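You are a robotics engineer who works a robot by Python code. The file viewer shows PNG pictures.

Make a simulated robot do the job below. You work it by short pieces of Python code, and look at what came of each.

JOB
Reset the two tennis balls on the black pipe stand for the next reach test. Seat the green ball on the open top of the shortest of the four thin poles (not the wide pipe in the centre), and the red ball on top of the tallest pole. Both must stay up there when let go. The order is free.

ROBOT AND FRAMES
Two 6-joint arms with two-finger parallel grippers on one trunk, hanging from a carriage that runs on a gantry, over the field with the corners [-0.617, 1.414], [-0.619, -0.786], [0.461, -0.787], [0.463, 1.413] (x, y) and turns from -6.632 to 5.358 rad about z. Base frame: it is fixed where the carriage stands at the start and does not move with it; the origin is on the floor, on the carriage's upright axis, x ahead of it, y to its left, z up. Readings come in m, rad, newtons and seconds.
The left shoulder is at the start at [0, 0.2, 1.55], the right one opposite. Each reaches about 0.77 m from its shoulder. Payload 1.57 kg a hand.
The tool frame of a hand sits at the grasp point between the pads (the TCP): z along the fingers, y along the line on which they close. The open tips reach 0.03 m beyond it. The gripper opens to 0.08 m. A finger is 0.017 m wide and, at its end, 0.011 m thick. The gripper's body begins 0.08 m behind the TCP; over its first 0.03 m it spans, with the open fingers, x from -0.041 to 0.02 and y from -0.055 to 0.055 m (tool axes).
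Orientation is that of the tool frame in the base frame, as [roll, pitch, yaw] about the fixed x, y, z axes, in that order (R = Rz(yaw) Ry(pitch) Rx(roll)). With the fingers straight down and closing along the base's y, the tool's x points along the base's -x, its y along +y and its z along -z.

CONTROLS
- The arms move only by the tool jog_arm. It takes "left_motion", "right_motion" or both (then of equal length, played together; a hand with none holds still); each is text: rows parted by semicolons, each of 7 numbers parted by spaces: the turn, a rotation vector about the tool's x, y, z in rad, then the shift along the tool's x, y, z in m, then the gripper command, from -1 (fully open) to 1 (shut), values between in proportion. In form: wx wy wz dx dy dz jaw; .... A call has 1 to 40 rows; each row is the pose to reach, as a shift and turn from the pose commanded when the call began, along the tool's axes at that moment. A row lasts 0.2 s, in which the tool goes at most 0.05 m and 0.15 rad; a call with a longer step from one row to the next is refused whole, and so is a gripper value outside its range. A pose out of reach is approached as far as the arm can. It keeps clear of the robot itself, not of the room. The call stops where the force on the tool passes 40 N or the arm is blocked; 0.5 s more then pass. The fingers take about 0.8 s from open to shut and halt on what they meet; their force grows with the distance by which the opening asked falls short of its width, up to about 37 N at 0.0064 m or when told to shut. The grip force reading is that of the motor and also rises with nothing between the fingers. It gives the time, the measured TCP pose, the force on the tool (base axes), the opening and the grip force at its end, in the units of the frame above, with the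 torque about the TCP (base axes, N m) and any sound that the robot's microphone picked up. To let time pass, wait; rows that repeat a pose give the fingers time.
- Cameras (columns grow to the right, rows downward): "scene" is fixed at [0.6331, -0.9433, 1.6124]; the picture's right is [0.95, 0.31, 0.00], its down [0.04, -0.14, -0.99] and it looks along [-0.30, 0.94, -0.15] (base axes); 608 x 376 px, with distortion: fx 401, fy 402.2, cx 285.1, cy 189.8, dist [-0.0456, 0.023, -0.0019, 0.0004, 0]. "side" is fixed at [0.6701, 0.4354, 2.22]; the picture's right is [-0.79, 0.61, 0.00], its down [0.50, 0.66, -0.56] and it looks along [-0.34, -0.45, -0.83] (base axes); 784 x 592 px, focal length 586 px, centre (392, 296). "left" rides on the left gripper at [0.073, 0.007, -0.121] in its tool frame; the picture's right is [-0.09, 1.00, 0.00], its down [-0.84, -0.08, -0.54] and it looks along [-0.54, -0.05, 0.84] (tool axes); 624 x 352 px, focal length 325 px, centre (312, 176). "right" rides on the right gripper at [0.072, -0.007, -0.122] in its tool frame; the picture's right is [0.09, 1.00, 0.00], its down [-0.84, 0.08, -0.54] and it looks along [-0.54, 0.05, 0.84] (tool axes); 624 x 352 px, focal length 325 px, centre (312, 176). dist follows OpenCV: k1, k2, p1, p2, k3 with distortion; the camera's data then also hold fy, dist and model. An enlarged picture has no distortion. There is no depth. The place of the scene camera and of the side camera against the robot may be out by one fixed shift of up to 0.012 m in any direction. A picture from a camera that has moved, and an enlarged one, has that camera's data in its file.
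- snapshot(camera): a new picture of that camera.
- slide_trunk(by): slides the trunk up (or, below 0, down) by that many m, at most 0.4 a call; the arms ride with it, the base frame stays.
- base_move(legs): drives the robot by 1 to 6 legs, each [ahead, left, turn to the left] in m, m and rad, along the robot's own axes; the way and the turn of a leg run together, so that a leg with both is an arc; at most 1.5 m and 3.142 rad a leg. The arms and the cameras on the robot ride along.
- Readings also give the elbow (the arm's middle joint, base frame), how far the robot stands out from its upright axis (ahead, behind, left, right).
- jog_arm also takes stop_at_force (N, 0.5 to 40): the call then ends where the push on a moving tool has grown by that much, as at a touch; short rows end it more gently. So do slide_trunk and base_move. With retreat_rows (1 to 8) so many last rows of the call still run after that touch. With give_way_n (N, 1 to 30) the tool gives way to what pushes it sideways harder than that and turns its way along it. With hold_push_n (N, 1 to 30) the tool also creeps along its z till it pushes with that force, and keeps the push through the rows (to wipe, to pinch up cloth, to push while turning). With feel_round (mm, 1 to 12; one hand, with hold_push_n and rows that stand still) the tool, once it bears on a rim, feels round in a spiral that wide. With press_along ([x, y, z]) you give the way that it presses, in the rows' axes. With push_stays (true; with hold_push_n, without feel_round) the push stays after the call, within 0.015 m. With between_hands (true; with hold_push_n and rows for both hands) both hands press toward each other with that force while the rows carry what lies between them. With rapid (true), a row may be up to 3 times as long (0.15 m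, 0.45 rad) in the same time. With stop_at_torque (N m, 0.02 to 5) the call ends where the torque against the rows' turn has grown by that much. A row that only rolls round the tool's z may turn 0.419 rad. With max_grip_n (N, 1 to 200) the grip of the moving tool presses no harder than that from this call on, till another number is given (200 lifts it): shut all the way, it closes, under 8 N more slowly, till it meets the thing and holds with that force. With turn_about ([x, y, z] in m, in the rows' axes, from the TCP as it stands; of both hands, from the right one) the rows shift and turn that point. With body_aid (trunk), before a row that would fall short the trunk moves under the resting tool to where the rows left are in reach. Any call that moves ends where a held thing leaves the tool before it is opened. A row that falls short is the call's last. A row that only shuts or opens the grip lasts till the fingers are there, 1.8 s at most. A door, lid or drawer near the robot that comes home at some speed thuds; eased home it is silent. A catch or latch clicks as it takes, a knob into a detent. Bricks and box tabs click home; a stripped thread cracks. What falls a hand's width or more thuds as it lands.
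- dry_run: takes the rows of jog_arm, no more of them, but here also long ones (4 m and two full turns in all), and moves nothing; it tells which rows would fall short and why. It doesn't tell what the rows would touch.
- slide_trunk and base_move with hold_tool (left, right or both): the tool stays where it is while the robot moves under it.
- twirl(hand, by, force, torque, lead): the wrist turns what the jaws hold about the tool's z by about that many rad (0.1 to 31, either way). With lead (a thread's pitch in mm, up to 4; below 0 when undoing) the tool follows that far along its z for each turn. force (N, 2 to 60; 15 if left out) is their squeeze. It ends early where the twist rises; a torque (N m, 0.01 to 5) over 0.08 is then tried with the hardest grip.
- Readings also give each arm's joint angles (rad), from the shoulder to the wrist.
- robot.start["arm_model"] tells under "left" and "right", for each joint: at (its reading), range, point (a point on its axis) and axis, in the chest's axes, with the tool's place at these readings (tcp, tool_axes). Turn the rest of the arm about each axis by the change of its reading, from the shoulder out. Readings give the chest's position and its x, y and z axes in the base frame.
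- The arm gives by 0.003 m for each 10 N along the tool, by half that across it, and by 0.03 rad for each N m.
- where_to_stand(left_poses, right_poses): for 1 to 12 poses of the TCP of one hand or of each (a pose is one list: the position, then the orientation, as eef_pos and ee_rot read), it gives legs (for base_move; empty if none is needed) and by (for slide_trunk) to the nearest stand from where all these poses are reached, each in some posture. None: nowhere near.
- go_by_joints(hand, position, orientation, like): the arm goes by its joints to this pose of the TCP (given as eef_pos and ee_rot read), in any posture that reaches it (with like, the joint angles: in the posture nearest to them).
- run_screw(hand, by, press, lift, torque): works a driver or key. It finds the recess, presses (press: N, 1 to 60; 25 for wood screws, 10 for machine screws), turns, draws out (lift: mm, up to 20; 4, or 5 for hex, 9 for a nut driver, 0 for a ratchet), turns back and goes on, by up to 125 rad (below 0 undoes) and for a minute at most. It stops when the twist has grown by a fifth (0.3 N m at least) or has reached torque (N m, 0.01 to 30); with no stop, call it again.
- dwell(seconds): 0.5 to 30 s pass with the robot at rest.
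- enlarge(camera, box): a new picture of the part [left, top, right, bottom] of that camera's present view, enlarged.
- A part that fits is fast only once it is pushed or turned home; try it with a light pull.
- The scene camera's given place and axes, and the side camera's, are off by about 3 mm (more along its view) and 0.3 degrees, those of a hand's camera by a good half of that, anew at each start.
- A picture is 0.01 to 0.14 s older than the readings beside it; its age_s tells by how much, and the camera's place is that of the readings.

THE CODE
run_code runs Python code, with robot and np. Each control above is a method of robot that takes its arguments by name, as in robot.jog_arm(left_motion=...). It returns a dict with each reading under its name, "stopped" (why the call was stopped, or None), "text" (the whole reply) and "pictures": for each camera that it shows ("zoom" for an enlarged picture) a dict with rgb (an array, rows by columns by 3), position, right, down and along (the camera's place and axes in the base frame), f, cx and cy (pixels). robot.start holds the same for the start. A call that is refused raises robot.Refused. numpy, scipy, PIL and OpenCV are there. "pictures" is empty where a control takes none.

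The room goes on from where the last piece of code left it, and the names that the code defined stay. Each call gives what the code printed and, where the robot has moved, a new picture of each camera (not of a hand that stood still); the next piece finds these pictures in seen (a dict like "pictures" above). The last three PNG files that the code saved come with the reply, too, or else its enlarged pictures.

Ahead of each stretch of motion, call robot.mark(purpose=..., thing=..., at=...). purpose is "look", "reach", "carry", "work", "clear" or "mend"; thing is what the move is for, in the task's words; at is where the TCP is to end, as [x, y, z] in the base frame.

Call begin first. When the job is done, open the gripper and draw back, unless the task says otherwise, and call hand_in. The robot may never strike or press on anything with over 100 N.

Request:
begin()

```text
The code runs in /workdir/runs/start0.
clock: 0.0
left_eef_pos: [0.5194, 0.1996, 1.1999]
left_ee_rot: [-3.141, 1.004, 3.141]
left_force: [-0.2, -0.8, -1.3]
left_moment: [-0.04, -0.01, 0.0]
left_gripper_width: 0.08
left_finger_force: 0.0
left_joint angles: [0.0, 0.225, 0.0, 1.738, 0.0, -0.96, 0.0]
left_elbow: [0.1001, 0.1996, 1.261]
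right_eef_pos: [0.5206, -0.1994, 1.1995]
right_ee_rot: [3.141, 1.005, -3.141]
right_force: [-0.2, 0.7, 0.9]
right_moment: [-0.01, 0.02, -0.01]
right_gripper_width: 0.08
right_finger_force: 0.1
right_joint angles: [0.0, 0.225, 0.0, 1.74, 0.0, -0.96, 0.0]
right_elbow: [0.1012, -0.2004, 1.2617]
trunk travel left (down, up): [-0.549, 0.087]
robot x, y, heading: [0.0009, 0.0003, -0.003]
stands out: [0.55, 0.094, 0.263, 0.263]
chest position: [-0.0, 0.0005, 1.5507]
chest axes: [[1.0, 0.0, 0.0], [0.0, 1.0, 0.0], [0.0, 0.0, 1.0]]
at 0 s; pictures: scene, right, left, side
```

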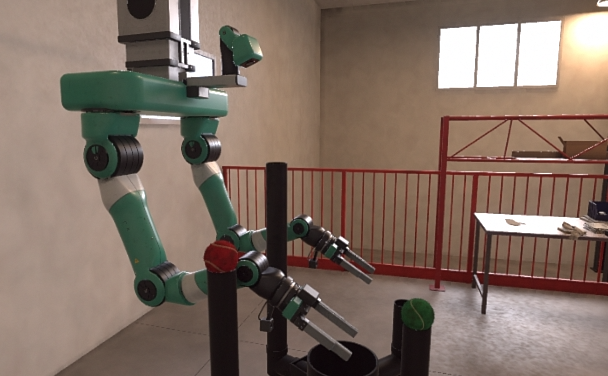

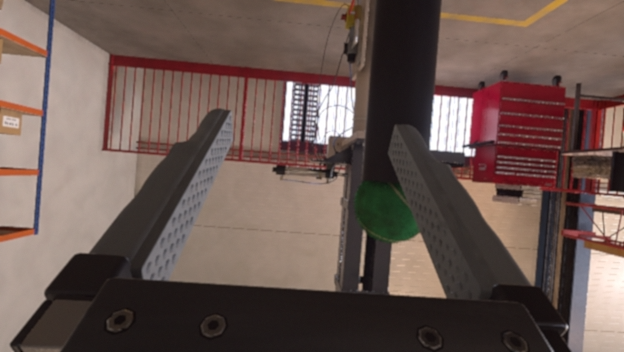

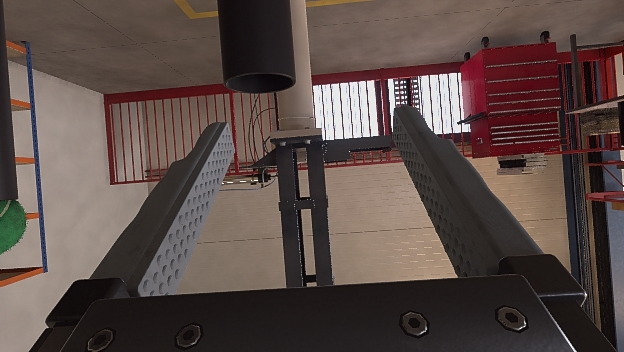

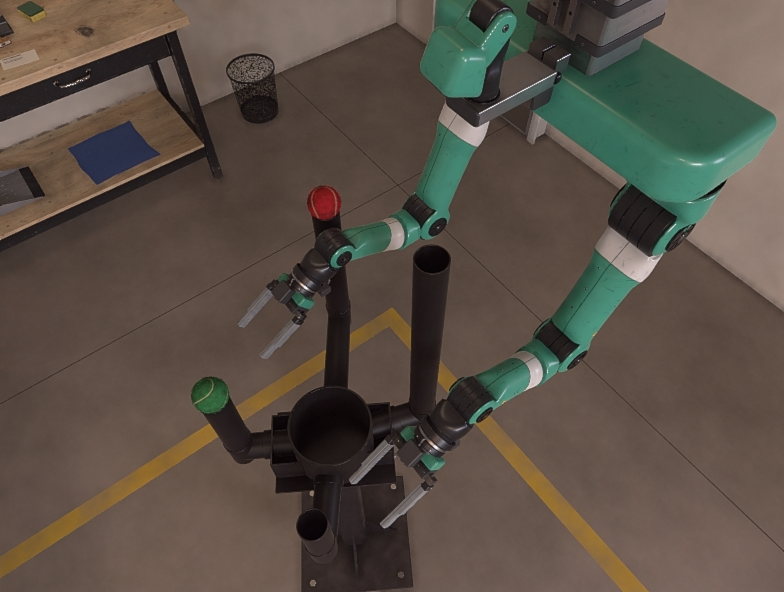

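```python
import json
from PIL import Image
print(robot.start.keys())
print(robot.start['arm_model'])
for k,v in robot.start['pictures'].items():
    print(k,{a:b for a,b in v.items() if a!='rgb'})
z1=robot.enlarge(camera='scene',box=[180,140,460,376])
print(z1['text'])
print({a:b for a,b in z1['pictures']['zoom'].items() if a!='rgb'}, z1['pictures']['zoom']['rgb'].shape)
z2=robot.enlarge(camera='side',box=[160,160,500,592])
```

```text
dict_keys(['stopped', 'text', 'clock', 'left_eef_pos', 'left_ee_rot', 'left_force', 'left_moment', 'left_gripper_width', 'left_finger_force', 'left_joint angles', 'left_elbow', 'right_eef_pos', 'right_ee_rot', 'right_force', 'right_moment', 'right_gripper_width', 'right_finger_force', 'right_joint angles', 'right_elbow', 'trunk travel left (down, up)', 'robot x, y, heading', 'stands out', 'chest position', 'chest axes', 'pictures', 'arm_model'])
{'left': {'at': [0.0, 0.22462, 0.0, 1.7387, 0.0, -0.95993, -0.00017], 'range': [[-1.8675, 1.8675], [-1.15192, 2.16421], [0.0, 0.0], [0.03491, 2.56563], [-2.86234, 2.86234], [-0.95993, 2.00713], [-3.00197, 3.00197]], 'point': [[0.0, 0.1996, 0.0952], [0.0, 0.1996, 0.0], [0.0202, 0.1996, -0.0886], [0.1001, 0.1996, -0.2878], [0.1823, 0.1996, -0.2899], [0.3301, 0.1996, -0.2288], [0.3891, 0.1996, -0.2664]], 'axis': [[0.0, 0.0, 1.0], [0.0001, -1.0, 0.0], [0.0, 0.0, 0.0], [0.0001, -1.0, 0.0], [-0.924, -0.0001, -0.3825], [0.0, -1.0, 0.0001], [-0.8433, 0.0, 0.5375]], 'slides': [False, False, False, False, False, False, False], 'tcp': [0.5198, 0.1996, -0.3497], 'tool_axes': [[-0.5375, 0.0001, -0.8433], [0.0001, 1.0, 0.0001], [0.8433, 0.0, -0.5375]]}, 'right': {'at': [0.0, 0.22445, 0.0, 1.74027, 0.00017, -0.95993, -0.00035], 'range': [[-1.8675, 1.8675], [-1.15192, 2.16421], [0.0, 0.0], [0.03491, 2.56563], [-2.86234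, 2.86234], [-0.95993, 2.00713], [-3.00197, 3.00197]], 'point': [[0.0, -0.1996, 0.0952], [0.0, -0.1996, 0.0], [0.0202, -0.1996, -0.0886], [0.1, -0.1996, -0.2878], [0.1823, -0.1996, -0.2898], [0.3299, -0.1996, -0.2285], [0.389, -0.1996, -0.266]], 'axis': [[0.0, 0.0, -1.0], [-0.0001, -1.0, 0.0], [0.0, 0.0, 0.0], [-0.0001, -1.0, 0.0], [0.9234, -0.0001, 0.3837], [0.0, -1.0, -0.0001], [0.844, 0.0001, -0.5364]], 'slides': [False, False, False, False, False, False, False], 'tcp': [0.5198, -0.1996, -0.3492], 'tool_axes': [[-0.5364, -0.0002, -0.844], [-0.0001, 1.0, -0.0001], [0.844, 0.0001, -0.5364]]}}
scene {'position': array([ 0.6331, -0.9433,  1.6124]), 'right': array([0.9517, 0.3071, 0.    ]), 'down': array([ 0.0446, -0.1382, -0.9894]), 'along': array([-0.3038,  0.9416, -0.1452]), 'f': 401.0, 'cx': 285.1, 'cy': 189.8, 'fy': 402.2, 'dist': array([-0.0456,  0.023 , -0.0019,  0.0004,  0.    ]), 'model': 'radial', 'age_s': 0.076}
right {'position': array([ 0.3799, -0.2076,  1.2053]), 'right': array([-0.0494,  0.9957, -0.0784]), 'down': array([-0.0094,  0.0781,  0.9969]), 'along': array([0.9987, 0.0501, 0.0055]), 'f': 324.6, 'cx': 312.0, 'cy': 176.0, 'age_s': 0.041}
left {'position': array([0.377 , 0.2057, 1.2048]), 'right': array([0.0487, 0.9958, 0.0772]), 'down': array([-0.0079, -0.077 ,  0.997 ]), 'along': array([ 0.9987, -0.0491,  0.0041]), 'f': 324.6, 'cx': 312.0, 'cy': 176.0, 'age_s': 0.017}
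side {'position': array([0.6701, 0.4354, 2.22  ]), 'right': array([-0.7947,  0.607 ,  0.    ]), 'down': array([ 0.5028,  0.6583, -0.5602]), 'along': array([-0.34  , -0.4452, -0.8284]), 'f': 585.8, 'cx': 392.0, 'cy': 296.0, 'age_s': 0.099}
1.58 times; it has an f, cx and cy of its own
{'position': array([ 0.6331, -0.9433,  1.6124]), 'right': array([0.9517, 0.3071, 0.    ]), 'down': array([ 0.0446, -0.1382, -0.9894]), 'along': array([-0.3038,  0.9416, -0.1452]), 'f': 633.7, 'cx': 247.6, 'cy': 78.7, 'age_s': 0.076} (378, 608, 3)
at 0 s; pictures: 002_zoom.png, 003_zoom.png
```

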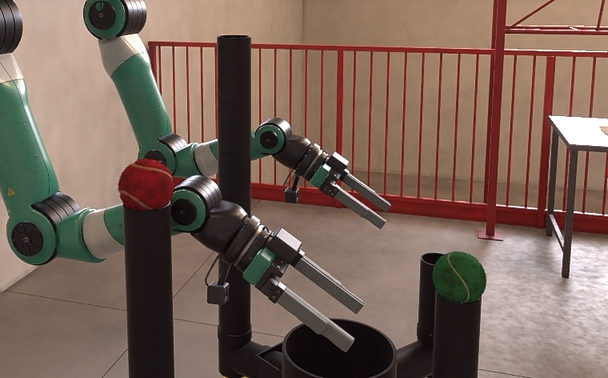

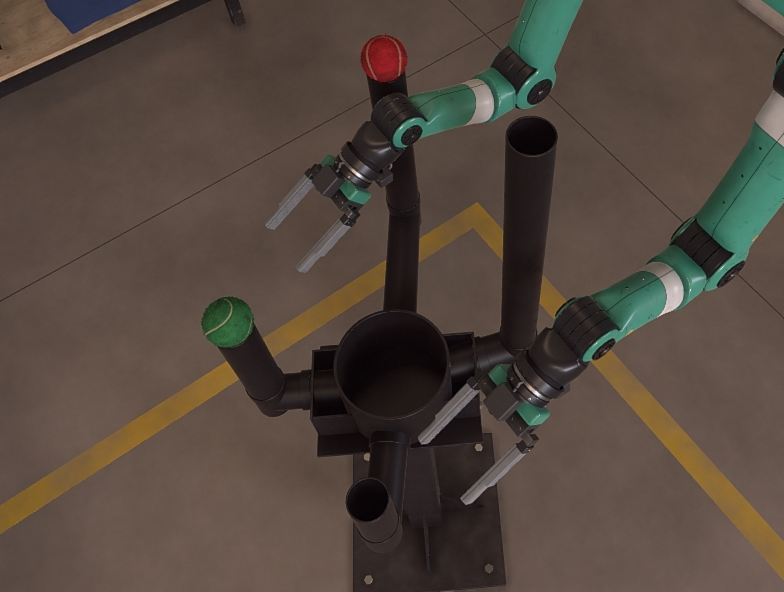

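```python
def zoom(cam,c,h):
    W,H={'scene':(608,376),'side':(784,592),'left':(624,352),'right':(624,352)}[cam]
    w=h*W/H
    b=[c[0]-w,c[1]-h,c[0]+w,c[1]+h]
    dx=max(0,-b[0])-max(0,b[2]-W); dy=max(0,-b[1])-max(0,b[3]-H)
    b=[int(round(b[0]+dx)),int(round(b[1]+dy)),int(round(b[2]+dx)),int(round(b[3]+dy))]
    return robot.enlarge(camera=cam,box=b)['pictures']['zoom']
Z={}
Z['sc_red']=zoom('scene',(221,258),32)
Z['sc_tall']=zoom('scene',(277,168),32)
Z['sc_green']=zoom('scene',(412,312),32)
def gam(a,g=0.6): return (255*(a/255.)**g).astype(np.uint8)
for k in ['sc_red','sc_tall','sc_green']:
    Image.fromarray(gam(Z[k]['rgb'])).save(k+'.png'); print(k,Z[k]['f'],Z[k]['cx'],Z[k]['cy'])
```

```text
sc_red 2324.5 678.0 -208.0
sc_tall 2342.1 351.5 315.9
sc_green 2293.8 -430.2 -516.8
at 0 s; pictures: sc_red.png, sc_tall.png, sc_green.png
```

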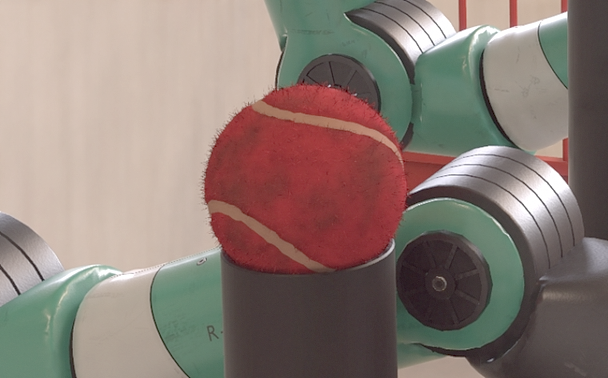

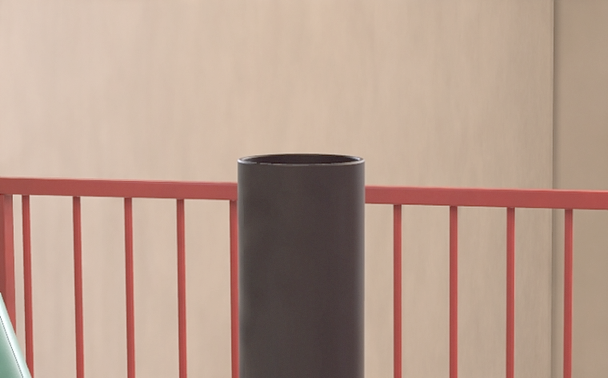

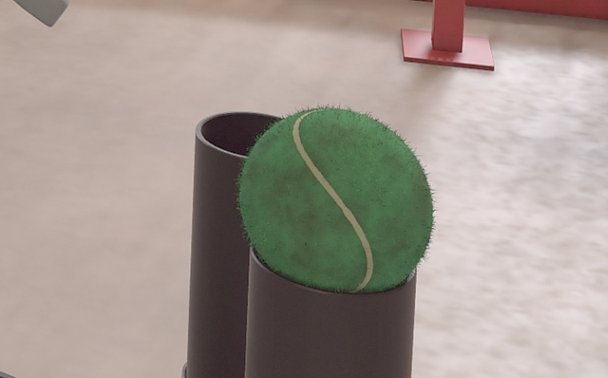

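```python
Z['sd_red']=zoom('side',(324,204),49)
Z['sd_tall']=zoom('side',(432,260),49)
Z['sd_green']=zoom('side',(210,396),49)
Z['sd_short']=zoom('side',(312,525),49)
for k in ['sd_red','sd_tall','sd_green']:
    Image.fromarray(gam(Z[k]['rgb'])).save(k+'.png'); print(k,Z[k]['f'],Z[k]['cx'],Z[k]['cy'])
```

```text
sd_red 3532.7 802.1 850.8
sd_tall 3532.7 150.8 513.1
sd_green 3532.7 1489.6 -307.1
at 0 s; pictures: sd_red.png, sd_tall.png, sd_green.png
```

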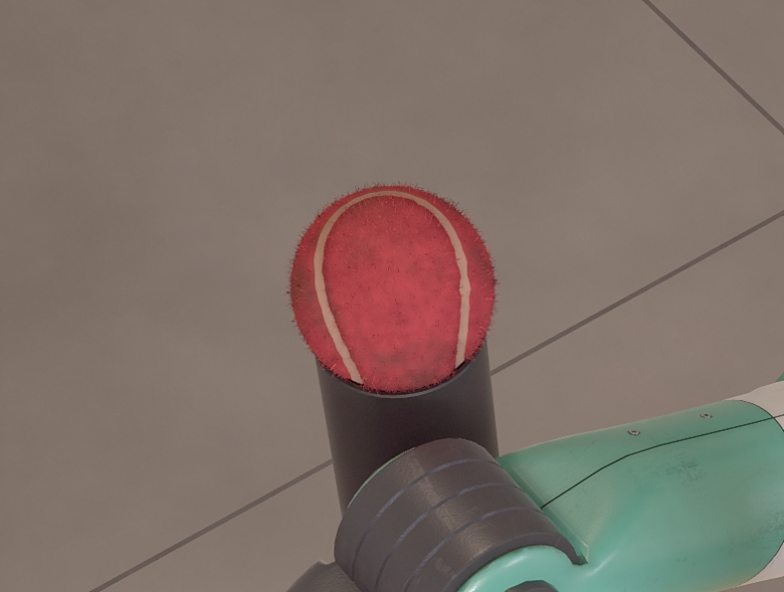

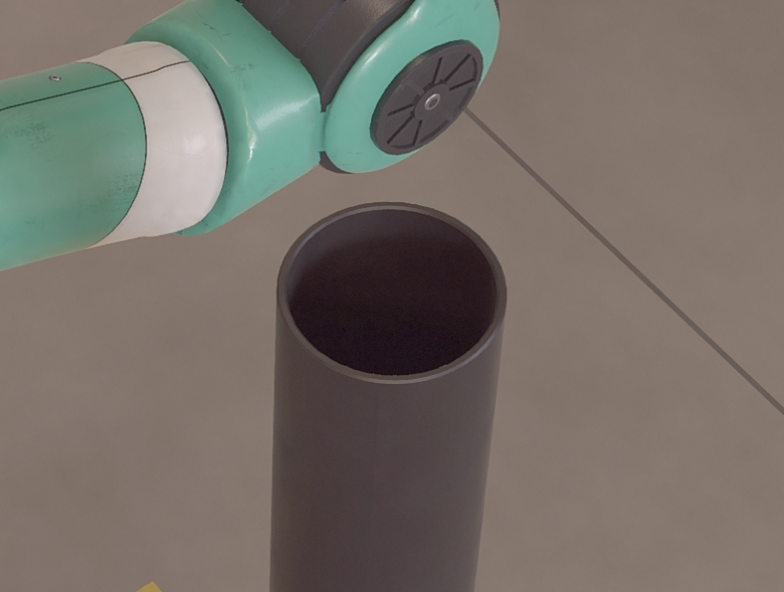

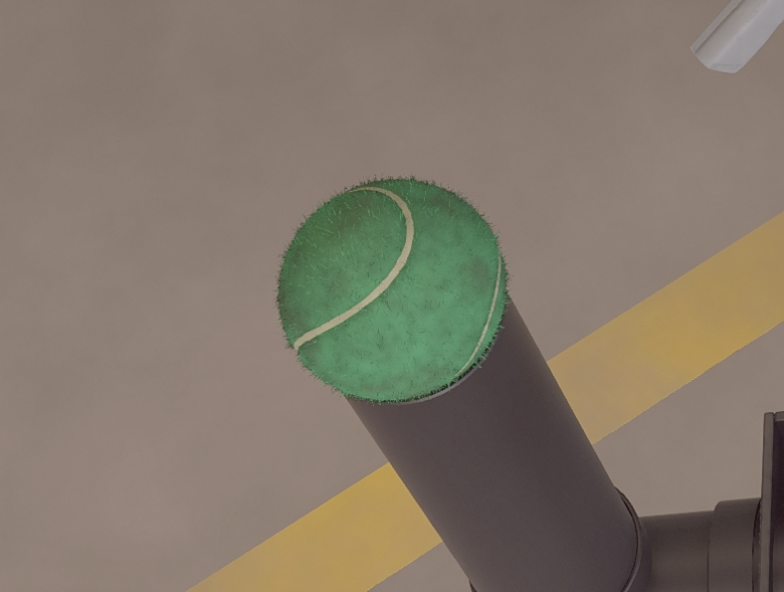

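```python
Z['l_short']=zoom('left',(260,75),35)
Z['r_green']=zoom('right',(390,205),50)
for k in ['sd_short','l_short','r_green']:
    Image.fromarray(gam(Z[k]['rgb'])).save(k+'.png'); print(k,Z[k]['f'],Z[k]['cx'],Z[k]['cy'])
```

```text
sd_short 3532.7 874.5 -1085.0
l_short 1632.1 573.5 683.9
r_green 1137.8 38.6 74.3
at 0 s; pictures: sd_short.png, l_short.png, r_green.png
```

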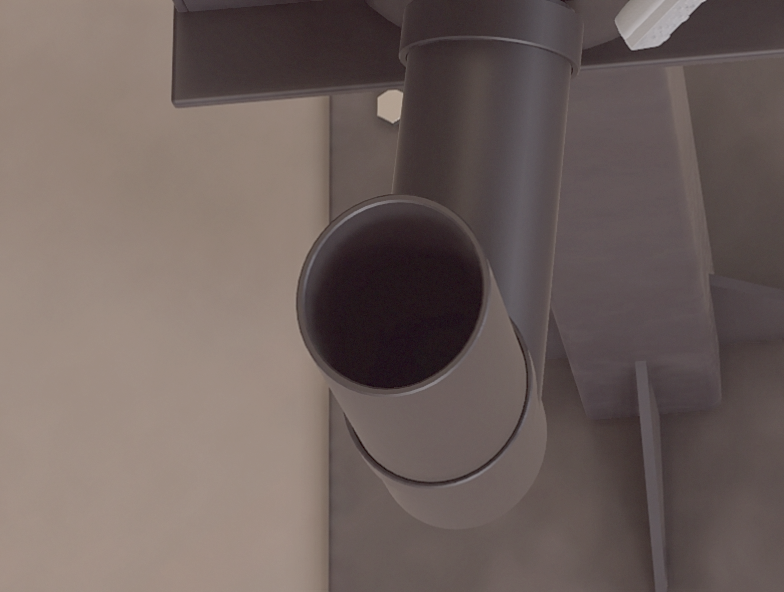

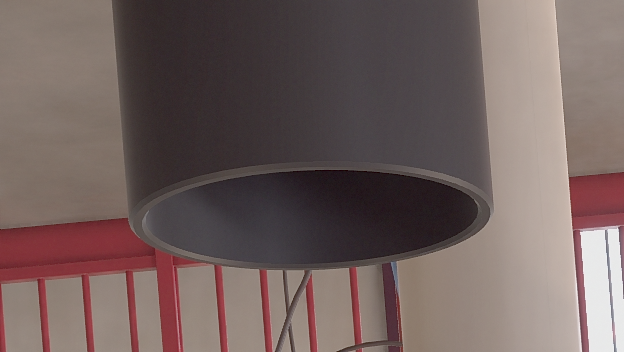

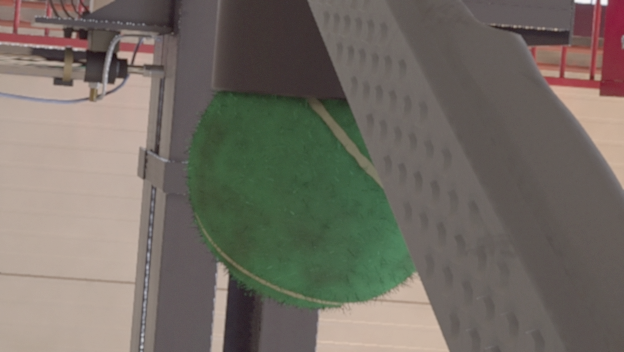

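```python
from scipy.optimize import least_squares
from scipy.spatial.transform import Rotation as Rot
def ray(p,uv):
    d=p['along']+p['right']*(uv[0]-p['cx'])/p['f']+p['down']*(uv[1]-p['cy'])/p['f']
    return np.array(p['position']),d/np.linalg.norm(d)
def proj(p,X):
    d=np.array(X)-p['position']; z=d@p['along']
    return np.stack([p['cx']+p['f']*(d@p['right'])/z,p['cy']+p['f']*(d@p['down'])/z],-1)
def tri(obs):
    A=np.zeros((3,3));b=np.zeros(3)
    for p,uv in obs:
        o,d=ray(p,uv);M=np.eye(3)-np.outer(d,d);A+=M;b+=M@o
    X=np.linalg.solve(A,b)
    return X,[round(float(np.linalg.norm(np.cross(X-ray(p,uv)[0],ray(p,uv)[1]))),4) for p,uv in obs]
np.set_printoptions(precision=4,suppress=True)
for n,obs in dict(red=[('sc_red',(305,183)),('sd_red',(393,287))],tall=[('sc_tall',(301,159)),('sd_tall',(392,292))],
   green=[('sc_green',(337,201)),('sd_green',(392,291))],green3=[('sc_green',(337,201)),('sd_green',(392,291)),('r_green',(315,181))],
   short=[('sc_green',(249,135)),('sd_short',(394,294))],short3=[('sc_green',(249,135)),('sd_short',(394,294)),('l_short',(311,217))]).items():
    X,e=tri([(Z[k],uv) for k,uv in obs]); print(n,X,e,[ (k,round(float(np.linalg.norm(X-Z[k]['position'])),3)) for k,_ in obs])
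```

```text
red [ 0.2913 -0.2777  1.3727] [0.0023, 0.0023] [('sc_red', 0.786), ('sd_red', 1.17)]
tall [0.2941 0.0449 1.5276] [0.004, 0.004] [('sc_tall', 1.048), ('sd_tall', 0.879)]
green [ 0.6591 -0.1199  1.2383] [0.0026, 0.0026] [('sc_green', 0.905), ('sd_green', 1.128)]
green3 [ 0.6594 -0.1214  1.2333] [0.0059, 0.0025, 0.0054] [('sc_green', 0.906), ('sd_green', 1.133), ('r_green', 0.294)]
short [0.6281 0.1561 1.1403] [0.0053, 0.0053] [('sc_green', 1.197), ('sd_short', 1.116)]
short3 [0.6274 0.1576 1.1354] [0.0062, 0.0063, 0.0045] [('sc_green', 1.2), ('sd_short', 1.12), ('l_short', 0.264)]
at 0 s; pictures: none, as the robot has not moved
```

```python
import cv2
from scipy import ndimage as ndi
def ball_edge(p,col,c0,r0,angs=None):
    a=cv2.GaussianBlur(p['rgb'].astype(float),(0,0),1.5); s=a.sum(-1)+15
    sc=(a[...,0]-a[...,1])/s if col=='red' else (a[...,1]-a[...,0])/s
    pts=[]
    for t in np.radians(angs if angs is not None else np.arange(0,360,5)):
        rr=np.arange(r0*0.82,r0*1.18,0.25)
        u=c0[0]+rr*np.cos(t);v=c0[1]+rr*np.sin(t)
        if u.min()<0 or v.min()<0 or u.max()>a.shape[1]-1 or v.max()>a.shape[0]-1: continue
        pr=np.stack([ndi.map_coordinates(a[...,i],[v,u],order=1) for i in range(3)],-1)
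        ch=(pr[:,0]-pr[:,1])*(1 if col=='red' else -1)
        g=-np.gradient(ndi.gaussian_filter1d(ch,4)); i=np.argmax(g)
        pts.append((u[i]+0.5,v[i]+0.5))
    return np.array(pts)
E={}
E['sc_red']=ball_edge(Z['sc_red'],'red',(305,183),100,np.arange(150,390,5))
E['sd_red']=ball_edge(Z['sd_red'],'red',(393,287),102)
E['sc_green']=ball_edge(Z['sc_green'],'green',(337,201),95,np.arange(155,395,5))
E['sd_green']=ball_edge(Z['sd_green'],'green',(392,291),113)
E['r_green']=ball_edge(Z['r_green'],'green',(318,176),131,np.arange(50,215,4))
RIM={'sd_tall':[(277,290),(507,296),(388,202),(394,384),(310,227),(473,229),(312,356),(474,358)],
 'sc_tall':[(237,160),(365,159),(301,153),(301,166)],
 'sd_short':[(297,302),(491,285),(400,194),(388,395)],
 'sc_green':[(195,130),(235,111),(245,158)],
 'l_short':[(128,220),(494,209),(310,162),(312,270)]}
cams=['scene','side','left','right']; cam_of=lambda k:{'sc':0,'sd':1,'l':2,'r':3}[k.split('_')[0]]
def adj(p,dp,dr):
    q=dict(p);R=Rot.from_rotvec(dr).as_matrix()
    q['position']=p['position']+dp
    for a in('right','down','along'): q[a]=R@p[a]
    return q
def rays(p,uv):
    uv=np.array(uv,float);d=p['along']+np.outer((uv[:,0]-p['cx'])/p['f'],p['right'])+np.outer((uv[:,1]-p['cy'])/p['f'],p['down'])
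    return d/np.linalg.norm(d,axis=1)[:,None]
def ball_res(p,uv,X,r):
    d=rays(p,uv);v=X-p['position'];L=np.linalg.norm(v)
    return (np.arccos(np.clip(d@v/L,-1,1))-np.arcsin(r/L))*p['f']
TH=np.linspace(0,2*np.pi,721)
def rim_res(p,uv,X,r):
    P=proj(p,X+r*np.stack([np.cos(TH),np.sin(TH),0*TH],-1)).astype(np.float64)
    out=[]
    for q in np.array(uv,float):
        a=P[:-1];b=P[1:];ab=b-a;t=np.clip(((q-a)*ab).sum(1)/(ab*ab).sum(1),0,1);c=a+t[:,None]*ab
        dd=np.linalg.norm(q-c,axis=1);i=dd.argmin();e=q-c[i]
        out.append(dd[i]*np.sign(ab[i,0]*e[1]-ab[i,1]*e[0]))
    return np.array(out)
def unpack(x): return x[0:3],x[3:6],x[6:9],x[9:12],x[12],x[13],x[14:17],x[17:29].reshape(4,3),x[29:41].reshape(4,3)
def res(x):
    red,green,tall,short,rb,rp,sh,dp,dr=unpack(x);o=[]
    C=lambda k:adj(Z[k],dp[cam_of(k)]+(sh if cam_of(k)<2 else 0),dr[cam_of(k)])
    for k in E: o.append(ball_res(C(k),E[k],red if 'red' in k else green,rb)/4)
    for k in RIM: o.append(rim_res(C(k),RIM[k],tall if 'tall' in k else short,rp)/1.2)
    o+= [sh/0.006,(dp/np.array([.0025,.0025,.0015,.0015])[:,None]).ravel(),(dr/np.array([.004,.004,.003,.003])[:,None]).ravel()]
    return np.concatenate(o)
x0=np.r_[.2913,-.2777,1.3727,.659,-.12,1.236,.294,.045,1.5276,.628,.157,1.137,.033,.0285,np.zeros(27)]
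s=least_squares(res,x0,loss='soft_l1',x_scale=0.001)
for n,v in zip('red green tall short rb rp sh dp dr'.split(),unpack(s.x)): print(n,v)
print(np.sqrt(np.diag(np.linalg.inv(s.jac.T@s.jac)))[:14], s.cost)
RED,GREEN,TALL,SHORT,RB,RP,SH,DP,DR=unpack(s.x)
Z['sd_arm']=zoom('side',(350,230),140); Z['sc_arm']=zoom('scene',(220,260),110)
for k in ['sd_arm','sc_arm']: Image.fromarray(gam(Z[k]['rgb'])).save(k+'.png')
```

```text
red [ 0.2946 -0.2756  1.3641]
green [ 0.6624 -0.1202  1.2274]
tall [0.2977 0.0469 1.5197]
short [0.6337 0.1575 1.1285]
rb 0.03306279298679972
rp 0.02847135767340136
sh [ 0.0013  0.0001 -0.0039]
dp [[ 0.0009 -0.0004 -0.0006]
 [-0.0007  0.0004  0.    ]
 [ 0.0006 -0.0003 -0.0006]
 [-0.0007  0.0003  0.0008]]
dr [[-0.0055  0.0004 -0.0054]
 [ 0.0027  0.0001  0.0015]
 [ 0.0003  0.0028 -0.0002]
 [ 0.0002 -0.0009  0.0006]]
[0.0023 0.002  0.002  0.0022 0.0013 0.0015 0.0021 0.0021 0.0021 0.002
 0.0013 0.0016 0.0001 0.0001] 31.74837864346761
at 0 s; pictures: sd_arm.png, sc_arm.png
```

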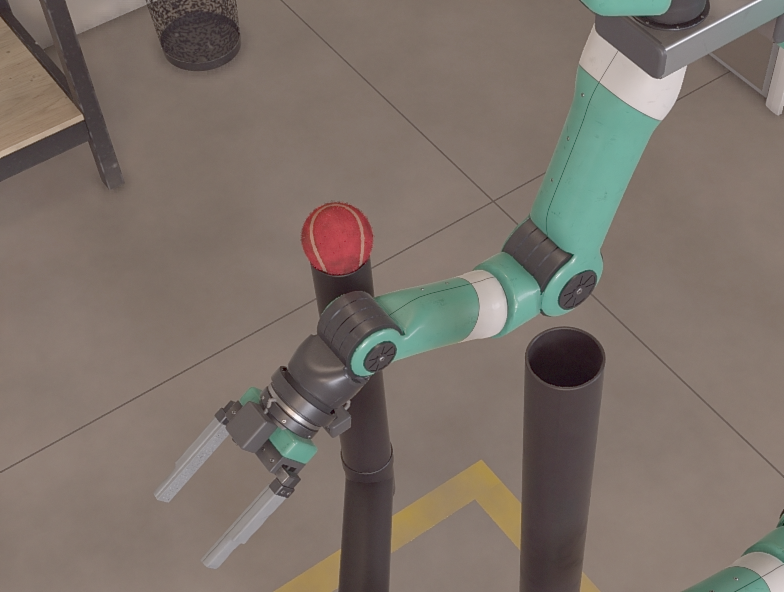

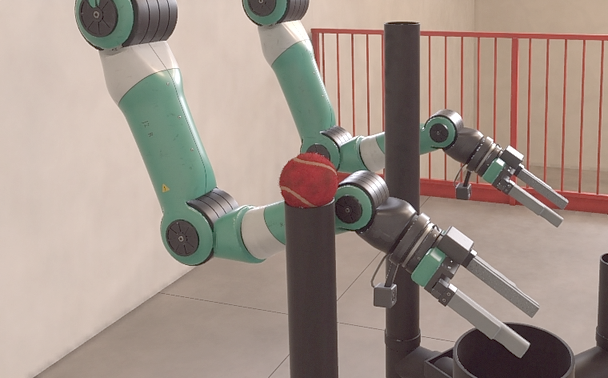

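```python
AM=robot.start['arm_model']
def CZ(p,i): return adj(p,DP[i]+(SH if i<2 else 0),DR[i])
def fk(side,q):
    m=AM[side];R=np.eye(3);t=np.zeros(3);pts=[];axs=[]
    for i in range(7):
        p=np.array(m['point'][i]);a=np.array(m['axis'][i]);pts.append(R@p+t);axs.append(R@a)
        if np.linalg.norm(a)>0:
            Ri=Rot.from_rotvec(a/np.linalg.norm(a)*(q[i]-m['at'][i])).as_matrix()
            t=R@(p-Ri@p)+t;R=R@Ri
    return R@np.array(m['tcp'])+t,Rot.from_matrix(R@np.array(m['tool_axes']).T).as_matrix(),np.array(pts),np.array(axs)
def Rz(a): return Rot.from_euler('z',a).as_matrix()
def ik(side,P,R,B,q0):
    Rb=Rz(B[3]);Pl=Rb.T@(P-np.array(B[:3]));Rl=Rb.T@R;idx=[0,1,3,4,5,6]
    def f(v):
        q=np.zeros(7);q[idx]=v;p,r,_,_=fk(side,q)
        return np.r_[p-Pl,0.3*Rot.from_matrix(r@Rl.T).as_rotvec()]
    s=least_squares(f,np.array(q0)[idx]);q=np.zeros(7);q[idx]=s.x
    return q,np.linalg.norm(s.fun)
def ori(yaw,down,roll=0):
    return Rz(np.radians(yaw))@Rot.from_euler('xyz',[np.pi,np.pi/2-np.radians(down),np.pi]).as_matrix()@Rz(np.radians(roll))
B0=[0,0.0005,1.5507,0]
for k,i,uv,j in [('sd_arm',1,(580,290),3),('sd_arm',1,(381,358),5),('sc_arm',0,(181,238),3),('sc_arm',0,(348,210),5)]:
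    p=CZ(Z[k],i);o,d=ray(p,uv);c=np.array(AM['right']['point'][j])+B0[:3]
    sol=np.linalg.lstsq(np.stack([d,[0,-1,0]],1),c-o,rcond=None)[0];print(k,j,sol[1],o+d*sol[0]-c)
GP=GREEN-[0,0,.021];RPo=RED-[0,0,.021]
CEN=(RED+GREEN+TALL+SHORT)/4
o,d=ray(CZ(robot.start['pictures']['side'],1),(330,425));t=((CEN-o)[:2]@d[:2])/(d[:2]@d[:2]);print('centre pipe',o+t*d,CEN, 42/586*t)
def spheres(side,q,B):
    p,R,pts,ax=fk(side,q);S=[]
    def cap(a,b,r,n,name):
        for t in np.linspace(0,1,n):S.append((a+(b-a)*t,r,name))
    cap(pts[0],pts[1],.062,3,'shoulder');cap(pts[1],pts[2],.05,4,'upper');cap(pts[2],pts[3],.045,10,'upper');cap(pts[3],pts[3],.05,1,'elbow')
    cap(pts[3],pts[4],.038,4,'fore');cap(pts[4],pts[5],.033,8,'fore');cap(pts[5],pts[5],.042,1,'wrist');cap(pts[5],p-.12*R[:,2],.035,5,'hand')
    for y in(-.04,0,.04):S.append((p+R@[-.01,y,-.1],.03,'body'))
    S.append((p+R@[.078,0,-.13],.025,'cam'))
    for y in(-.047,.047):cap(p+R@[0,y,-.08],p+R@[0,y,.025],.007,8,'finger')
    return [(Rz(B[3])@c+B[:3],r,n) for c,r,n in S]
def clear(side,q,B,obs):
    out={}
    S=spheres(side,q,B)
    for name,(c,r) in obs.items():
        best=(9,'')
        for s_,rs,n in S:
            dh=max(0,np.linalg.norm(s_[:2]-c[:2])-r);dz=max(0,s_[2]-c[2]);dd=np.hypot(dh,dz)-rs
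            if dd<best[0]:best=(round(float(dd),3),n)
        out[name]=best
    return out
OBS={'red':(RED+[0,0,.033],.033),'green':(GREEN+[0,0,.033],.033),'tall':(TALL,.0285),'short':(SHORT,.0285),'cen':(np.r_[CEN[:2],1.13],.085)}
qR=robot.start['right_joint angles'];qL=robot.start['left_joint angles']
print(clear('right',qR,B0,OBS));print(clear('left',qL,B0,OBS))
for yaw in(0,7,15):
  for dn in(20,28,33):
    R=ori(yaw,dn)
    for nm,P in[('pre',GREEN-.08*R[:,2]),('at',GREEN),('up',GREEN+[0,0,.04])]:
        q,e=ik('right',P,R,B0,qR);c=clear('right',q,B0,OBS);print(yaw,dn,nm,q.round(2),round(e,4),c['red'],c['tall'])
```

```text
sd_arm 3 0.04690950018843829 [-0.0044  0.0469  0.0027]
sd_arm 5 0.03574197919682426 [-0.0037  0.0357  0.0014]
sc_arm 3 -0.05488618812544622 [-0.0005 -0.0549  0.0007]
sc_arm 5 -0.04587021686551394 [-0.0011 -0.0459  0.0012]
centre pipe [ 0.4766 -0.0496  0.9387] [ 0.4721 -0.0478  1.3099] 0.09893035802985338
{'red': (0.009, 'wrist'), 'green': (0.085, 'finger'), 'tall': (0.178, 'wrist'), 'short': (0.294, 'finger'), 'cen': (0.064, 'finger')}
{'red': (0.397, 'body'), 'green': (0.259, 'finger'), 'tall': (0.086, 'wrist'), 'short': (0.08, 'finger'), 'cen': (0.133, 'finger')}
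0 20 pre [-0.21  0.41  0.    1.5  -0.3  -0.71  0.3 ] 0.0 (0.069, 'fore') (0.114, 'wrist')
0 20 at [-0.17  0.71  0.    0.83 -0.47 -0.37  0.5 ] 0.0 (0.054, 'elbow') (0.128, 'fore')
0 20 up [-0.17  0.7   0.    1.03 -0.32 -0.54  0.34] 0.0 (0.055, 'elbow') (0.128, 'fore')
0 28 pre [-0.2   0.5   0.    1.51 -0.22 -0.95  0.22] 0.0 (0.063, 'fore') (0.121, 'fore')
0 28 at [-0.17  0.77  0.    0.85 -0.28 -0.56  0.32] 0.0 (0.049, 'elbow') (0.128, 'fore')
0 28 up [-0.17  0.76  0.    1.02 -0.23 -0.72  0.25] 0.0 (0.049, 'elbow') (0.127, 'fore')
0 33 pre [-0.19  0.57  0.    1.49 -0.18 -1.08  0.19] 0.0 (0.06, 'fore') (0.123, 'fore')
0 33 at [-0.17  0.82  0.    0.82 -0.23 -0.66  0.27] 0.0 (0.046, 'elbow') (0.128, 'fore')
0 33 up [-0.17  0.82  0.    0.99 -0.19 -0.83  0.22] 0.0 (0.046, 'elbow') (0.127, 'fore')
7 20 pre [-0.12  0.4   0.    1.52  0.01 -0.69 -0.01] 0.0 (0.045, 'fore') (0.147, 'wrist')
7 20 at [-0.12  0.7   0.    0.86  0.01 -0.34 -0.02] 0.0 (0.04, 'fore') (0.145, 'fore')
7 20 up [-0.12  0.69  0.    1.05  0.01 -0.52 -0.01] 0.0 (0.04, 'fore') (0.145, 'fore')
7 28 pre [-0.12  0.49  0.    1.53  0.01 -0.94 -0.01] 0.0 (0.043, 'fore') (0.149, 'fore')
7 28 at [-0.12  0.75  0.    0.87  0.01 -0.55 -0.01] 0.0 (0.039, 'elbow') (0.144, 'fore')
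7 28 up [-0.12  0.75  0.    1.04  0.01 -0.71 -0.01] 0.0 (0.039, 'elbow') (0.143, 'fore')
7 33 pre [-0.12  0.56  0.    1.51  0.01 -1.07 -0.01] 0.0 (0.04, 'fore') (0.148, 'fore')
7 33 at [-0.12  0.8   0.    0.85  0.01 -0.65 -0.01] 0.0 (0.035, 'elbow') (0.143, 'fore')
7 33 up [-0.12  0.81  0.    1.01  0.01 -0.82 -0.01] 0.0 (0.035, 'elbow') (0.143, 'fore')
15 20 pre [-0.01  0.41  0.    1.49  0.36 -0.72 -0.36] 0.0 (0.014, 'fore') (0.181, 'fore')
15 20 at [-0.05  0.72  0.    0.82  0.56 -0.38 -0.6 ] 0.0 (0.021, 'fore') (0.164, 'fore')
15 20 up [-0.05  0.7   0.    1.02  0.39 -0.54 -0.41] 0.0 (0.022, 'fore') (0.164, 'fore')
15 28 pre [-0.02  0.5   0.    1.51  0.26 -0.95 -0.27] 0.0 (0.017, 'fore') (0.177, 'fore')
15 28 at [-0.06  0.77  0.    0.84  0.34 -0.56 -0.39] 0.0 (0.023, 'fore') (0.162, 'fore')
15 28 up [-0.06  0.77  0.    1.02  0.27 -0.73 -0.3 ] 0.0 (0.023, 'fore') (0.162, 'fore')
15 33 pre [-0.03  0.57  0.    1.48  0.22 -1.08 -0.23] 0.0 (0.016, 'fore') (0.172, 'fore')
15 33 at [-0.06  0.82  0.    0.81  0.27 -0.67 -0.33] 0.0 (0.022, 'elbow') (0.158, 'elbow')
15 33 up [-0.06  0.82  0.    0.98  0.23 -0.83 -0.26] 0.0 (0.022, 'elbow') (0.158, 'elbow')
at 0 s; pictures: none, as the robot has not moved
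```

```python
sp=robot.start['pictures']
X,e=tri([(CZ(z1['pictures']['zoom'],0),(339,352)),(CZ(z2['pictures']['zoom'],1),(392,364))]);print('centre pipe top',X,e)
OBS['cen']=(X,.085)
def pose(r,side='right'): return np.array(r[side+'_eef_pos']),Rot.from_euler('xyz',r[side+'_ee_rot']).as_matrix()
def bez(ctrl,n,ease=True):
    from math import comb
    c=np.array(ctrl);m=len(c)-1;t=np.linspace(0,1,400)
    P=sum(comb(m,i)*((1-t)**(m-i)*t**i)[:,None]*c[i] for i in range(m+1))
    s=np.r_[0,np.cumsum(np.linalg.norm(np.diff(P,axis=0),axis=1))];u=np.arange(1,n+1)/n
    u=u*u*(3-2*u) if ease else u
    return np.stack([np.interp(u*s[-1],s,P[:,k]) for k in range(3)],1),u
def path(ctrl,R0,R1,n,a=0.,b=1.):
    P,u=bez(ctrl,n);w=Rot.from_matrix(R0.T@R1).as_rotvec()
    return [(p,R0@Rot.from_rotvec(w*np.clip((x-a)/(b-a),0,1)).as_matrix()) for p,x in zip(P,u)]
def rows(P0,R0,W,jaw):
    J=jaw if hasattr(jaw,'__len__') else [jaw]*len(W)
    return '; '.join(' '.join('%.5f'%v for v in np.r_[Rot.from_matrix(R0.T@R).as_rotvec(),R0.T@(P-P0),j]) for (P,R),j in zip(W,J))
def check(W,B,q,obs,side='right'):
    for P,R in W:
        q,e=ik(side,P,R,B,q);print(P,q[[0,1,3,4,5,6]].round(2),round(e,4),clear(side,q,B,obs))
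    return q
def fing_gap(W,C):
    g=[]
    for P,R in W:
        l=R.T@(C-P);g.append(np.sqrt(max(0,abs(l[0])-.0085)**2+max(0,l[2]-.03)**2+max(0,.04-abs(l[1]),abs(l[1])-.051)**2)-.033)
    return np.round(g,4)
P0,R0=pose(robot.start);Rg=ori(3,25)
W=path([P0,GREEN-.105*Rg[:,2],GREEN-.085*Rg[:,2],GREEN-.05*Rg[:,2],GREEN],R0,Rg,11,0,.6)
qg=check(W,B0,qR,OBS);print(fing_gap(W,GREEN))
print(robot.dry_run(right_motion=rows(P0,R0,W,-1))['text'])
qup,_=ik('right',GREEN+[0,0,.04],Rg,B0,qg)
def arc(B,leg,t,mode=0):
    a,l,th=np.array(leg)*t
    if mode==0 and abs(th)>1e-6: d=np.array([[np.sin(th),np.cos(th)-1],[1-np.cos(th),np.sin(th)]])@[a,l]/th
    else: d=np.array([a,l])
    d=Rz(B[3])[:2,:2]@d
    return [B[0]+d[0],B[1]+d[1],B[2],B[3]+th]
O2=dict(OBS);O2['green']=(GP,.0285)
def fastclear(S,B,obs):
    C=np.array([s[0] for s in S])@Rz(B[3]).T+B[:3];r=np.array([s[1] for s in S])
    return min((np.hypot(np.maximum(0,np.linalg.norm(C[:,:2]-c[:2],axis=1)-ro),np.maximum(0,C[:,2]-c[2]))-r).min() for c,ro in obs.values())
SR=spheres('right',qup,[0,0,0,0]);SL=spheres('left',qL,[0,0,0,0]);out=[]
for th in np.radians([15,20,25,30,35]):
  for a in np.arange(-.02,.13,.02):
    for l in np.arange(-.12,.06,.02):
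        leg=[a,l,th]
        c=[min(min(fastclear(SR,arc(B0,leg,t,m),O2),fastclear(SL,arc(B0,leg,t,m),O2)) for t in np.linspace(.2,1,5)) for m in(0,1)]
        if c[0]<.035 or c[1]<.015: continue
        B=arc(B0,leg,1);sh=Rz(th)@[0,-.2,0]+B[:3];d=SHORT-sh
        if np.hypot(*d[:2])>.625: continue
        mid=Rz(th)@np.r_[GREEN[:2],0]+B[:3]
        q,e=ik('right',SHORT+[0,0,.021],ori(np.degrees(np.arctan2(d[1],d[0])),28),B,qup)
        out.append((round(np.linalg.norm((mid-GREEN)[:2])+np.linalg.norm((mid-SHORT)[:2]),3),np.round(leg,2),np.round(c,3),mid[:2].round(3),q.round(2),round(fastclear(spheres('right',q,[0,0,0,0]),B,{k:O2[k] for k in('red','tall','cen')}),3)))
for o in sorted(out,key=lambda x:x[0])[:25]:print(o)
```

```text
centre pipe top [ 0.4914 -0.0146  1.0279] [0.0005, 0.0005]
[ 0.5225 -0.1964  1.2024] [-0.01  0.23  1.73 -0.   -0.95  0.  ] 0.0 {'red': (0.012, 'wrist'), 'green': (0.082, 'finger'), 'tall': (0.176, 'wrist'), 'short': (0.291, 'finger'), 'cen': (0.165, 'finger')}
[ 0.5278 -0.1882  1.2103] [-0.03  0.25  1.73 -0.02 -0.95  0.02] 0.0 {'red': (0.019, 'fore'), 'green': (0.075, 'finger'), 'tall': (0.169, 'wrist'), 'short': (0.283, 'finger'), 'cen': (0.171, 'finger')}
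[ 0.5362 -0.176   1.2218] [-0.06  0.27  1.72 -0.04 -0.95  0.05] 0.0 {'red': (0.028, 'fore'), 'green': (0.066, 'finger'), 'tall': (0.16, 'wrist'), 'short': (0.273, 'finger'), 'cen': (0.18, 'finger')}
[ 0.5476 -0.161   1.2354] [-0.09  0.31  1.7  -0.07 -0.95  0.07] 0.0 {'red': (0.038, 'fore'), 'green': (0.054, 'finger'), 'tall': (0.149, 'wrist'), 'short': (0.261, 'finger'), 'cen': (0.193, 'finger')}
[ 0.5628 -0.1448  1.2485] [-0.13  0.36  1.65 -0.1  -0.92  0.1 ] 0.0 {'red': (0.047, 'fore'), 'green': (0.042, 'finger'), 'tall': (0.139, 'wrist'), 'short': (0.248, 'finger'), 'cen': (0.198, 'cam')}
[ 0.584  -0.1307  1.2556] [-0.15  0.43  1.55 -0.12 -0.86  0.12] 0.0 {'red': (0.054, 'fore'), 'green': (0.029, 'finger'), 'tall': (0.135, 'wrist'), 'short': (0.236, 'finger'), 'cen': (0.194, 'cam')}
[ 0.6084 -0.1241  1.2512] [-0.16  0.51  1.39 -0.14 -0.77  0.14] 0.0 {'red': (0.053, 'fore'), 'green': (0.016, 'finger'), 'tall': (0.135, 'fore'), 'short': (0.227, 'finger'), 'cen': (0.186, 'cam')}
[ 0.6298 -0.122   1.2424] [-0.15  0.58  1.22 -0.15 -0.67  0.16] 0.0 {'red': (0.05, 'fore'), 'green': (0.008, 'finger'), 'tall': (0.136, 'fore'), 'short': (0.221, 'finger'), 'cen': (0.176, 'cam')}
[ 0.6468 -0.121   1.2346] [-0.15  0.65  1.05 -0.16 -0.58  0.18] 0.0 {'red': (0.049, 'fore'), 'green': (0.007, 'finger'), 'tall': (0.136, 'fore'), 'short': (0.218, 'finger'), 'cen': (0.168, 'cam')}
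[ 0.6582 -0.1204  1.2293] [-0.15  0.71  0.92 -0.18 -0.51  0.2 ] 0.0 {'red': (0.048, 'fore'), 'green': (0.007, 'finger'), 'tall': (0.135, 'fore'), 'short': (0.217, 'finger'), 'cen': (0.163, 'cam')}
[ 0.6624 -0.1202  1.2274] [-0.15  0.73  0.87 -0.19 -0.48  0.21] 0.0 {'red': (0.047, 'elbow'), 'green': (0.007, 'finger'), 'tall': (0.135, 'fore'), 'short': (0.217, 'finger'), 'cen': (0.161, 'cam')}
[0.0848 0.0763 0.0648 0.0525 0.041  0.0298 0.0156 0.0073 0.007  0.007
 0.007 ]
every row is in reach
(np.float64(0.331), array([0.06, 0.  , 0.26]), array([0.046, 0.046]), array([0.73 , 0.064]), array([-0.32,  0.59,  0.  ,  0.85,  0.  , -0.36, -0.  ]), np.float64(0.026))
(np.float64(0.331), array([ 0.04, -0.04,  0.44]), array([0.046, 0.046]), array([0.698, 0.141]), array([-0.2 ,  0.58,  0.  ,  0.87,  0.  , -0.37, -0.  ]), np.float64(0.045))
(np.float64(0.333), array([0.06, 0.02, 0.26]), array([0.044, 0.046]), array([0.728, 0.083]), array([-0.29,  0.55,  0.  ,  0.93,  0.  , -0.4 , -0.  ]), np.float64(0.016))
(np.float64(0.336), array([ 0.06, -0.04,  0.35]), array([0.044, 0.044]), array([0.729, 0.085]), array([-0.29,  0.59,  0.  ,  0.86,  0.  , -0.36, -0.  ]), np.float64(0.048))
(np.float64(0.34), array([ 0.06, -0.02,  0.35]), array([0.047, 0.047]), array([0.726, 0.105]), array([-0.26,  0.54,  0.  ,  0.94,  0.  , -0.4 , -0.  ]), np.float64(0.038))
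(np.float64(0.342), array([ 0.04, -0.08,  0.52]), array([0.044, 0.044]), array([0.692, 0.161]), array([-0.17,  0.56,  0.  ,  0.91,  0.  , -0.39, -0.  ]), np.float64(0.042))
(np.float64(0.343), array([ 0.04, -0.02,  0.44]), array([0.036, 0.044]), array([0.694, 0.161]), array([-0.17,  0.54,  0.  ,  0.94,  0.  , -0.4 , -0.  ]), np.float64(0.035))
(np.float64(0.346), array([0.06, 0.  , 0.35]), array([0.041, 0.047]), array([0.722, 0.124]), array([-0.23,  0.5 ,  0.  ,  1.01,  0.  , -0.43, -0.  ]), np.float64(0.028))
(np.float64(0.347), array([ 0.06, -0.06,  0.44]), array([0.044, 0.042]), array([0.722, 0.126]), array([-0.24,  0.53,  0.  ,  0.96,  0.  , -0.41, -0.  ]), np.float64(0.051))
(np.float64(0.352), array([ 0.08, -0.02,  0.26]), array([0.044, 0.043]), array([0.753, 0.047]), array([-0.36,  0.55,  0.  ,  0.93,  0.  , -0.4 , -0.  ]), np.float64(0.042))
(np.float64(0.354), array([0.08, 0.  , 0.26]), array([0.048, 0.047]), array([0.75 , 0.066]), array([-0.33,  0.5 ,  0.  ,  1.01,  0.  , -0.43, -0.  ]), np.float64(0.031))
(np.float64(0.356), array([ 0.06, -0.04,  0.44]), array([0.047, 0.047]), array([0.718, 0.146]), array([-0.21,  0.49,  0.  ,  1.03,  0.  , -0.44, -0.  ]), np.float64(0.05))
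(np.float64(0.357), array([0.08, 0.02, 0.26]), array([0.046, 0.048]), array([0.747, 0.086]), array([-0.3 ,  0.46,  0.  ,  1.08,  0.  , -0.46, -0.  ]), np.float64(0.021))
(np.float64(0.357), array([ 0.08, -0.06,  0.35]), array([0.036, 0.024]), array([0.752, 0.069]), array([-0.34,  0.55,  0.  ,  0.94,  0.  , -0.4 , -0.  ]), np.float64(0.046))
(np.float64(0.359), array([ 0.02, -0.1 ,  0.61]), array([0.045, 0.045]), array([0.66 , 0.194]), array([-0.1 ,  0.59,  0.  ,  0.86,  0.  , -0.37, -0.  ]), np.float64(0.032))
(np.float64(0.36), array([ 0.08, -0.04,  0.35]), array([0.043, 0.042]), array([0.749, 0.089]), array([-0.31,  0.5 ,  0.  ,  1.02,  0.  , -0.44, -0.  ]), np.float64(0.054))
(np.float64(0.36), array([ 0.04, -0.06,  0.52]), array([0.048, 0.047]), array([0.687, 0.181]), array([-0.14,  0.52,  0.  ,  0.98,  0.  , -0.42, -0.  ]), np.float64(0.056))
(np.float64(0.365), array([ 0.08, -0.02,  0.35]), array([0.047, 0.046]), array([0.745, 0.108]), array([-0.28,  0.46,  0.  ,  1.09,  0.  , -0.47, -0.  ]), np.float64(0.043))
(np.float64(0.369), array([ 0.06, -0.08,  0.52]), array([0.043, 0.037]), array([0.711, 0.167]), array([-0.18,  0.48,  0.  ,  1.06,  0.  , -0.45, -0.  ]), np.float64(0.034))
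(np.float64(0.37), array([ 0.06, -0.02,  0.44]), array([0.037, 0.048]), array([0.713, 0.165]), array([-0.18,  0.46,  0.  ,  1.09,  0.  , -0.47, -0.  ]), np.float64(0.039))
(np.float64(0.373), array([0.08, 0.  , 0.35]), array([0.044, 0.048]), array([0.742, 0.128]), array([-0.25,  0.42,  0.  ,  1.15,  0.  , -0.49, -0.  ]), np.float64(0.033))
(np.float64(0.374), array([ 0.08, -0.06,  0.44]), array([0.042, 0.037]), array([0.741, 0.131]), array([-0.25,  0.45,  0.  ,  1.1 ,  0.  , -0.47, -0.  ]), np.float64(0.043))
(np.float64(0.378), array([ 0.1 , -0.04,  0.26]), array([0.037, 0.026]), array([0.775, 0.029]), array([-0.4 ,  0.51,  0.  ,  1.  ,  0.  , -0.43, -0.  ]), np.float64(0.055))
(np.float64(0.378), array([ 0.1 , -0.02,  0.26]), array([0.043, 0.042]), array([0.772, 0.049]), array([-0.38,  0.47,  0.  ,  1.08,  0.  , -0.46, -0.  ]), np.float64(0.047))
(np.float64(0.38), array([0.1 , 0.  , 0.26]), array([0.046, 0.046]), array([0.77 , 0.069]), array([-0.35,  0.42,  0.  ,  1.15,  0.  , -0.49, -0.  ]), np.float64(0.037))
at 0 s; pictures: scene, side
```

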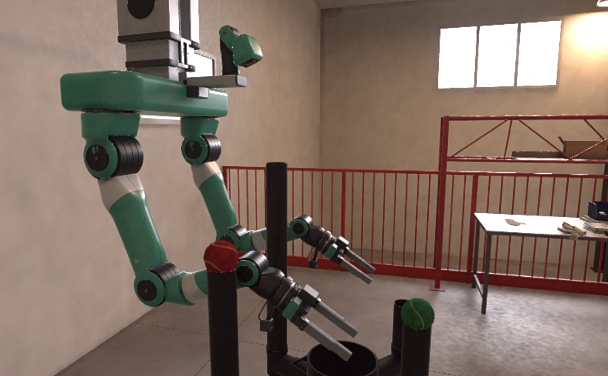

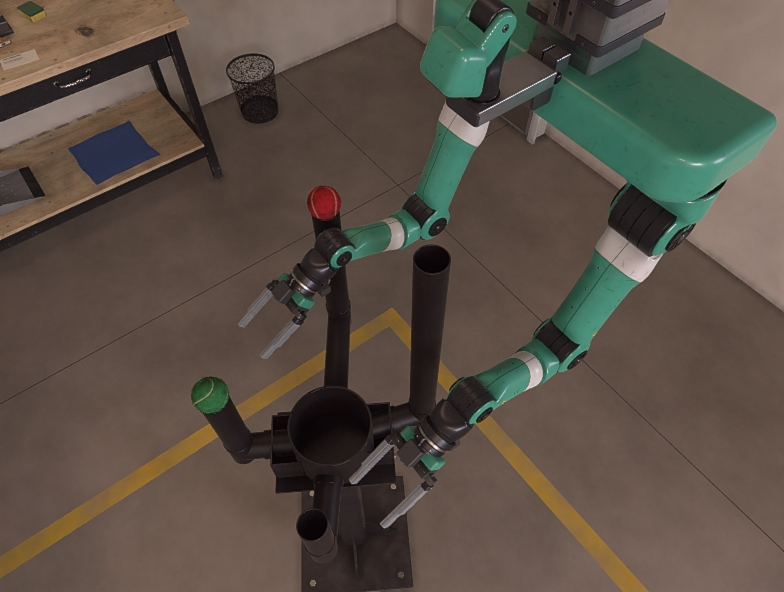

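```python
def brief(r):
    for k in ['stopped','clock','right_eef_pos','right_ee_rot','right_force','right_gripper_width','right_finger_force','right_joint angles','left_eef_pos','robot x, y, heading','chest position','chest axes']: print(k,r.get(k))
robot.mark(purpose='reach',thing='green ball',at=GREEN.round(4).tolist())
W=path([P0,GREEN-.10*Rg[:,2],GREEN-.06*Rg[:,2]],R0,Rg,8,0,.9)
print(fing_gap(W,GREEN))
r=robot.jog_arm(right_motion=rows(P0,R0,W,-1));brief(r);CMD=W[-1]
p=robot.snapshot(camera='right')['pictures']['right']
print(proj(p,GREEN),p['f']*.033/np.linalg.norm(GREEN-p['position']),CMD[0])
```

```text
[0.0838 0.0729 0.0594 0.0454 0.0347 0.0274 0.0204 0.017 ]
stopped None
clock 2.0
right_eef_pos [0.6069, -0.1223, 1.2541]
right_ee_rot [3.138, 1.133, -3.095]
right_force [-0.2, 0.7, -0.2]
right_gripper_width 0.08
right_finger_force 0.1
right_joint angles [-0.162, 0.504, 0.0, 1.412, -0.141, -0.792, 0.148]
left_eef_pos [0.5194, 0.1996, 1.1999]
robot x, y, heading [0.0009, 0.0003, -0.003]
chest position [-0.0, 0.0005, 1.5507]
chest axes [[1.0, 0.0, 0.0], [0.0, 1.0, 0.0], [0.0, 0.0, 1.0]]
[314.3594 110.7886] 54.232346260610726 [ 0.608  -0.123   1.2527]
at 2 s; pictures: scene, right, side
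```

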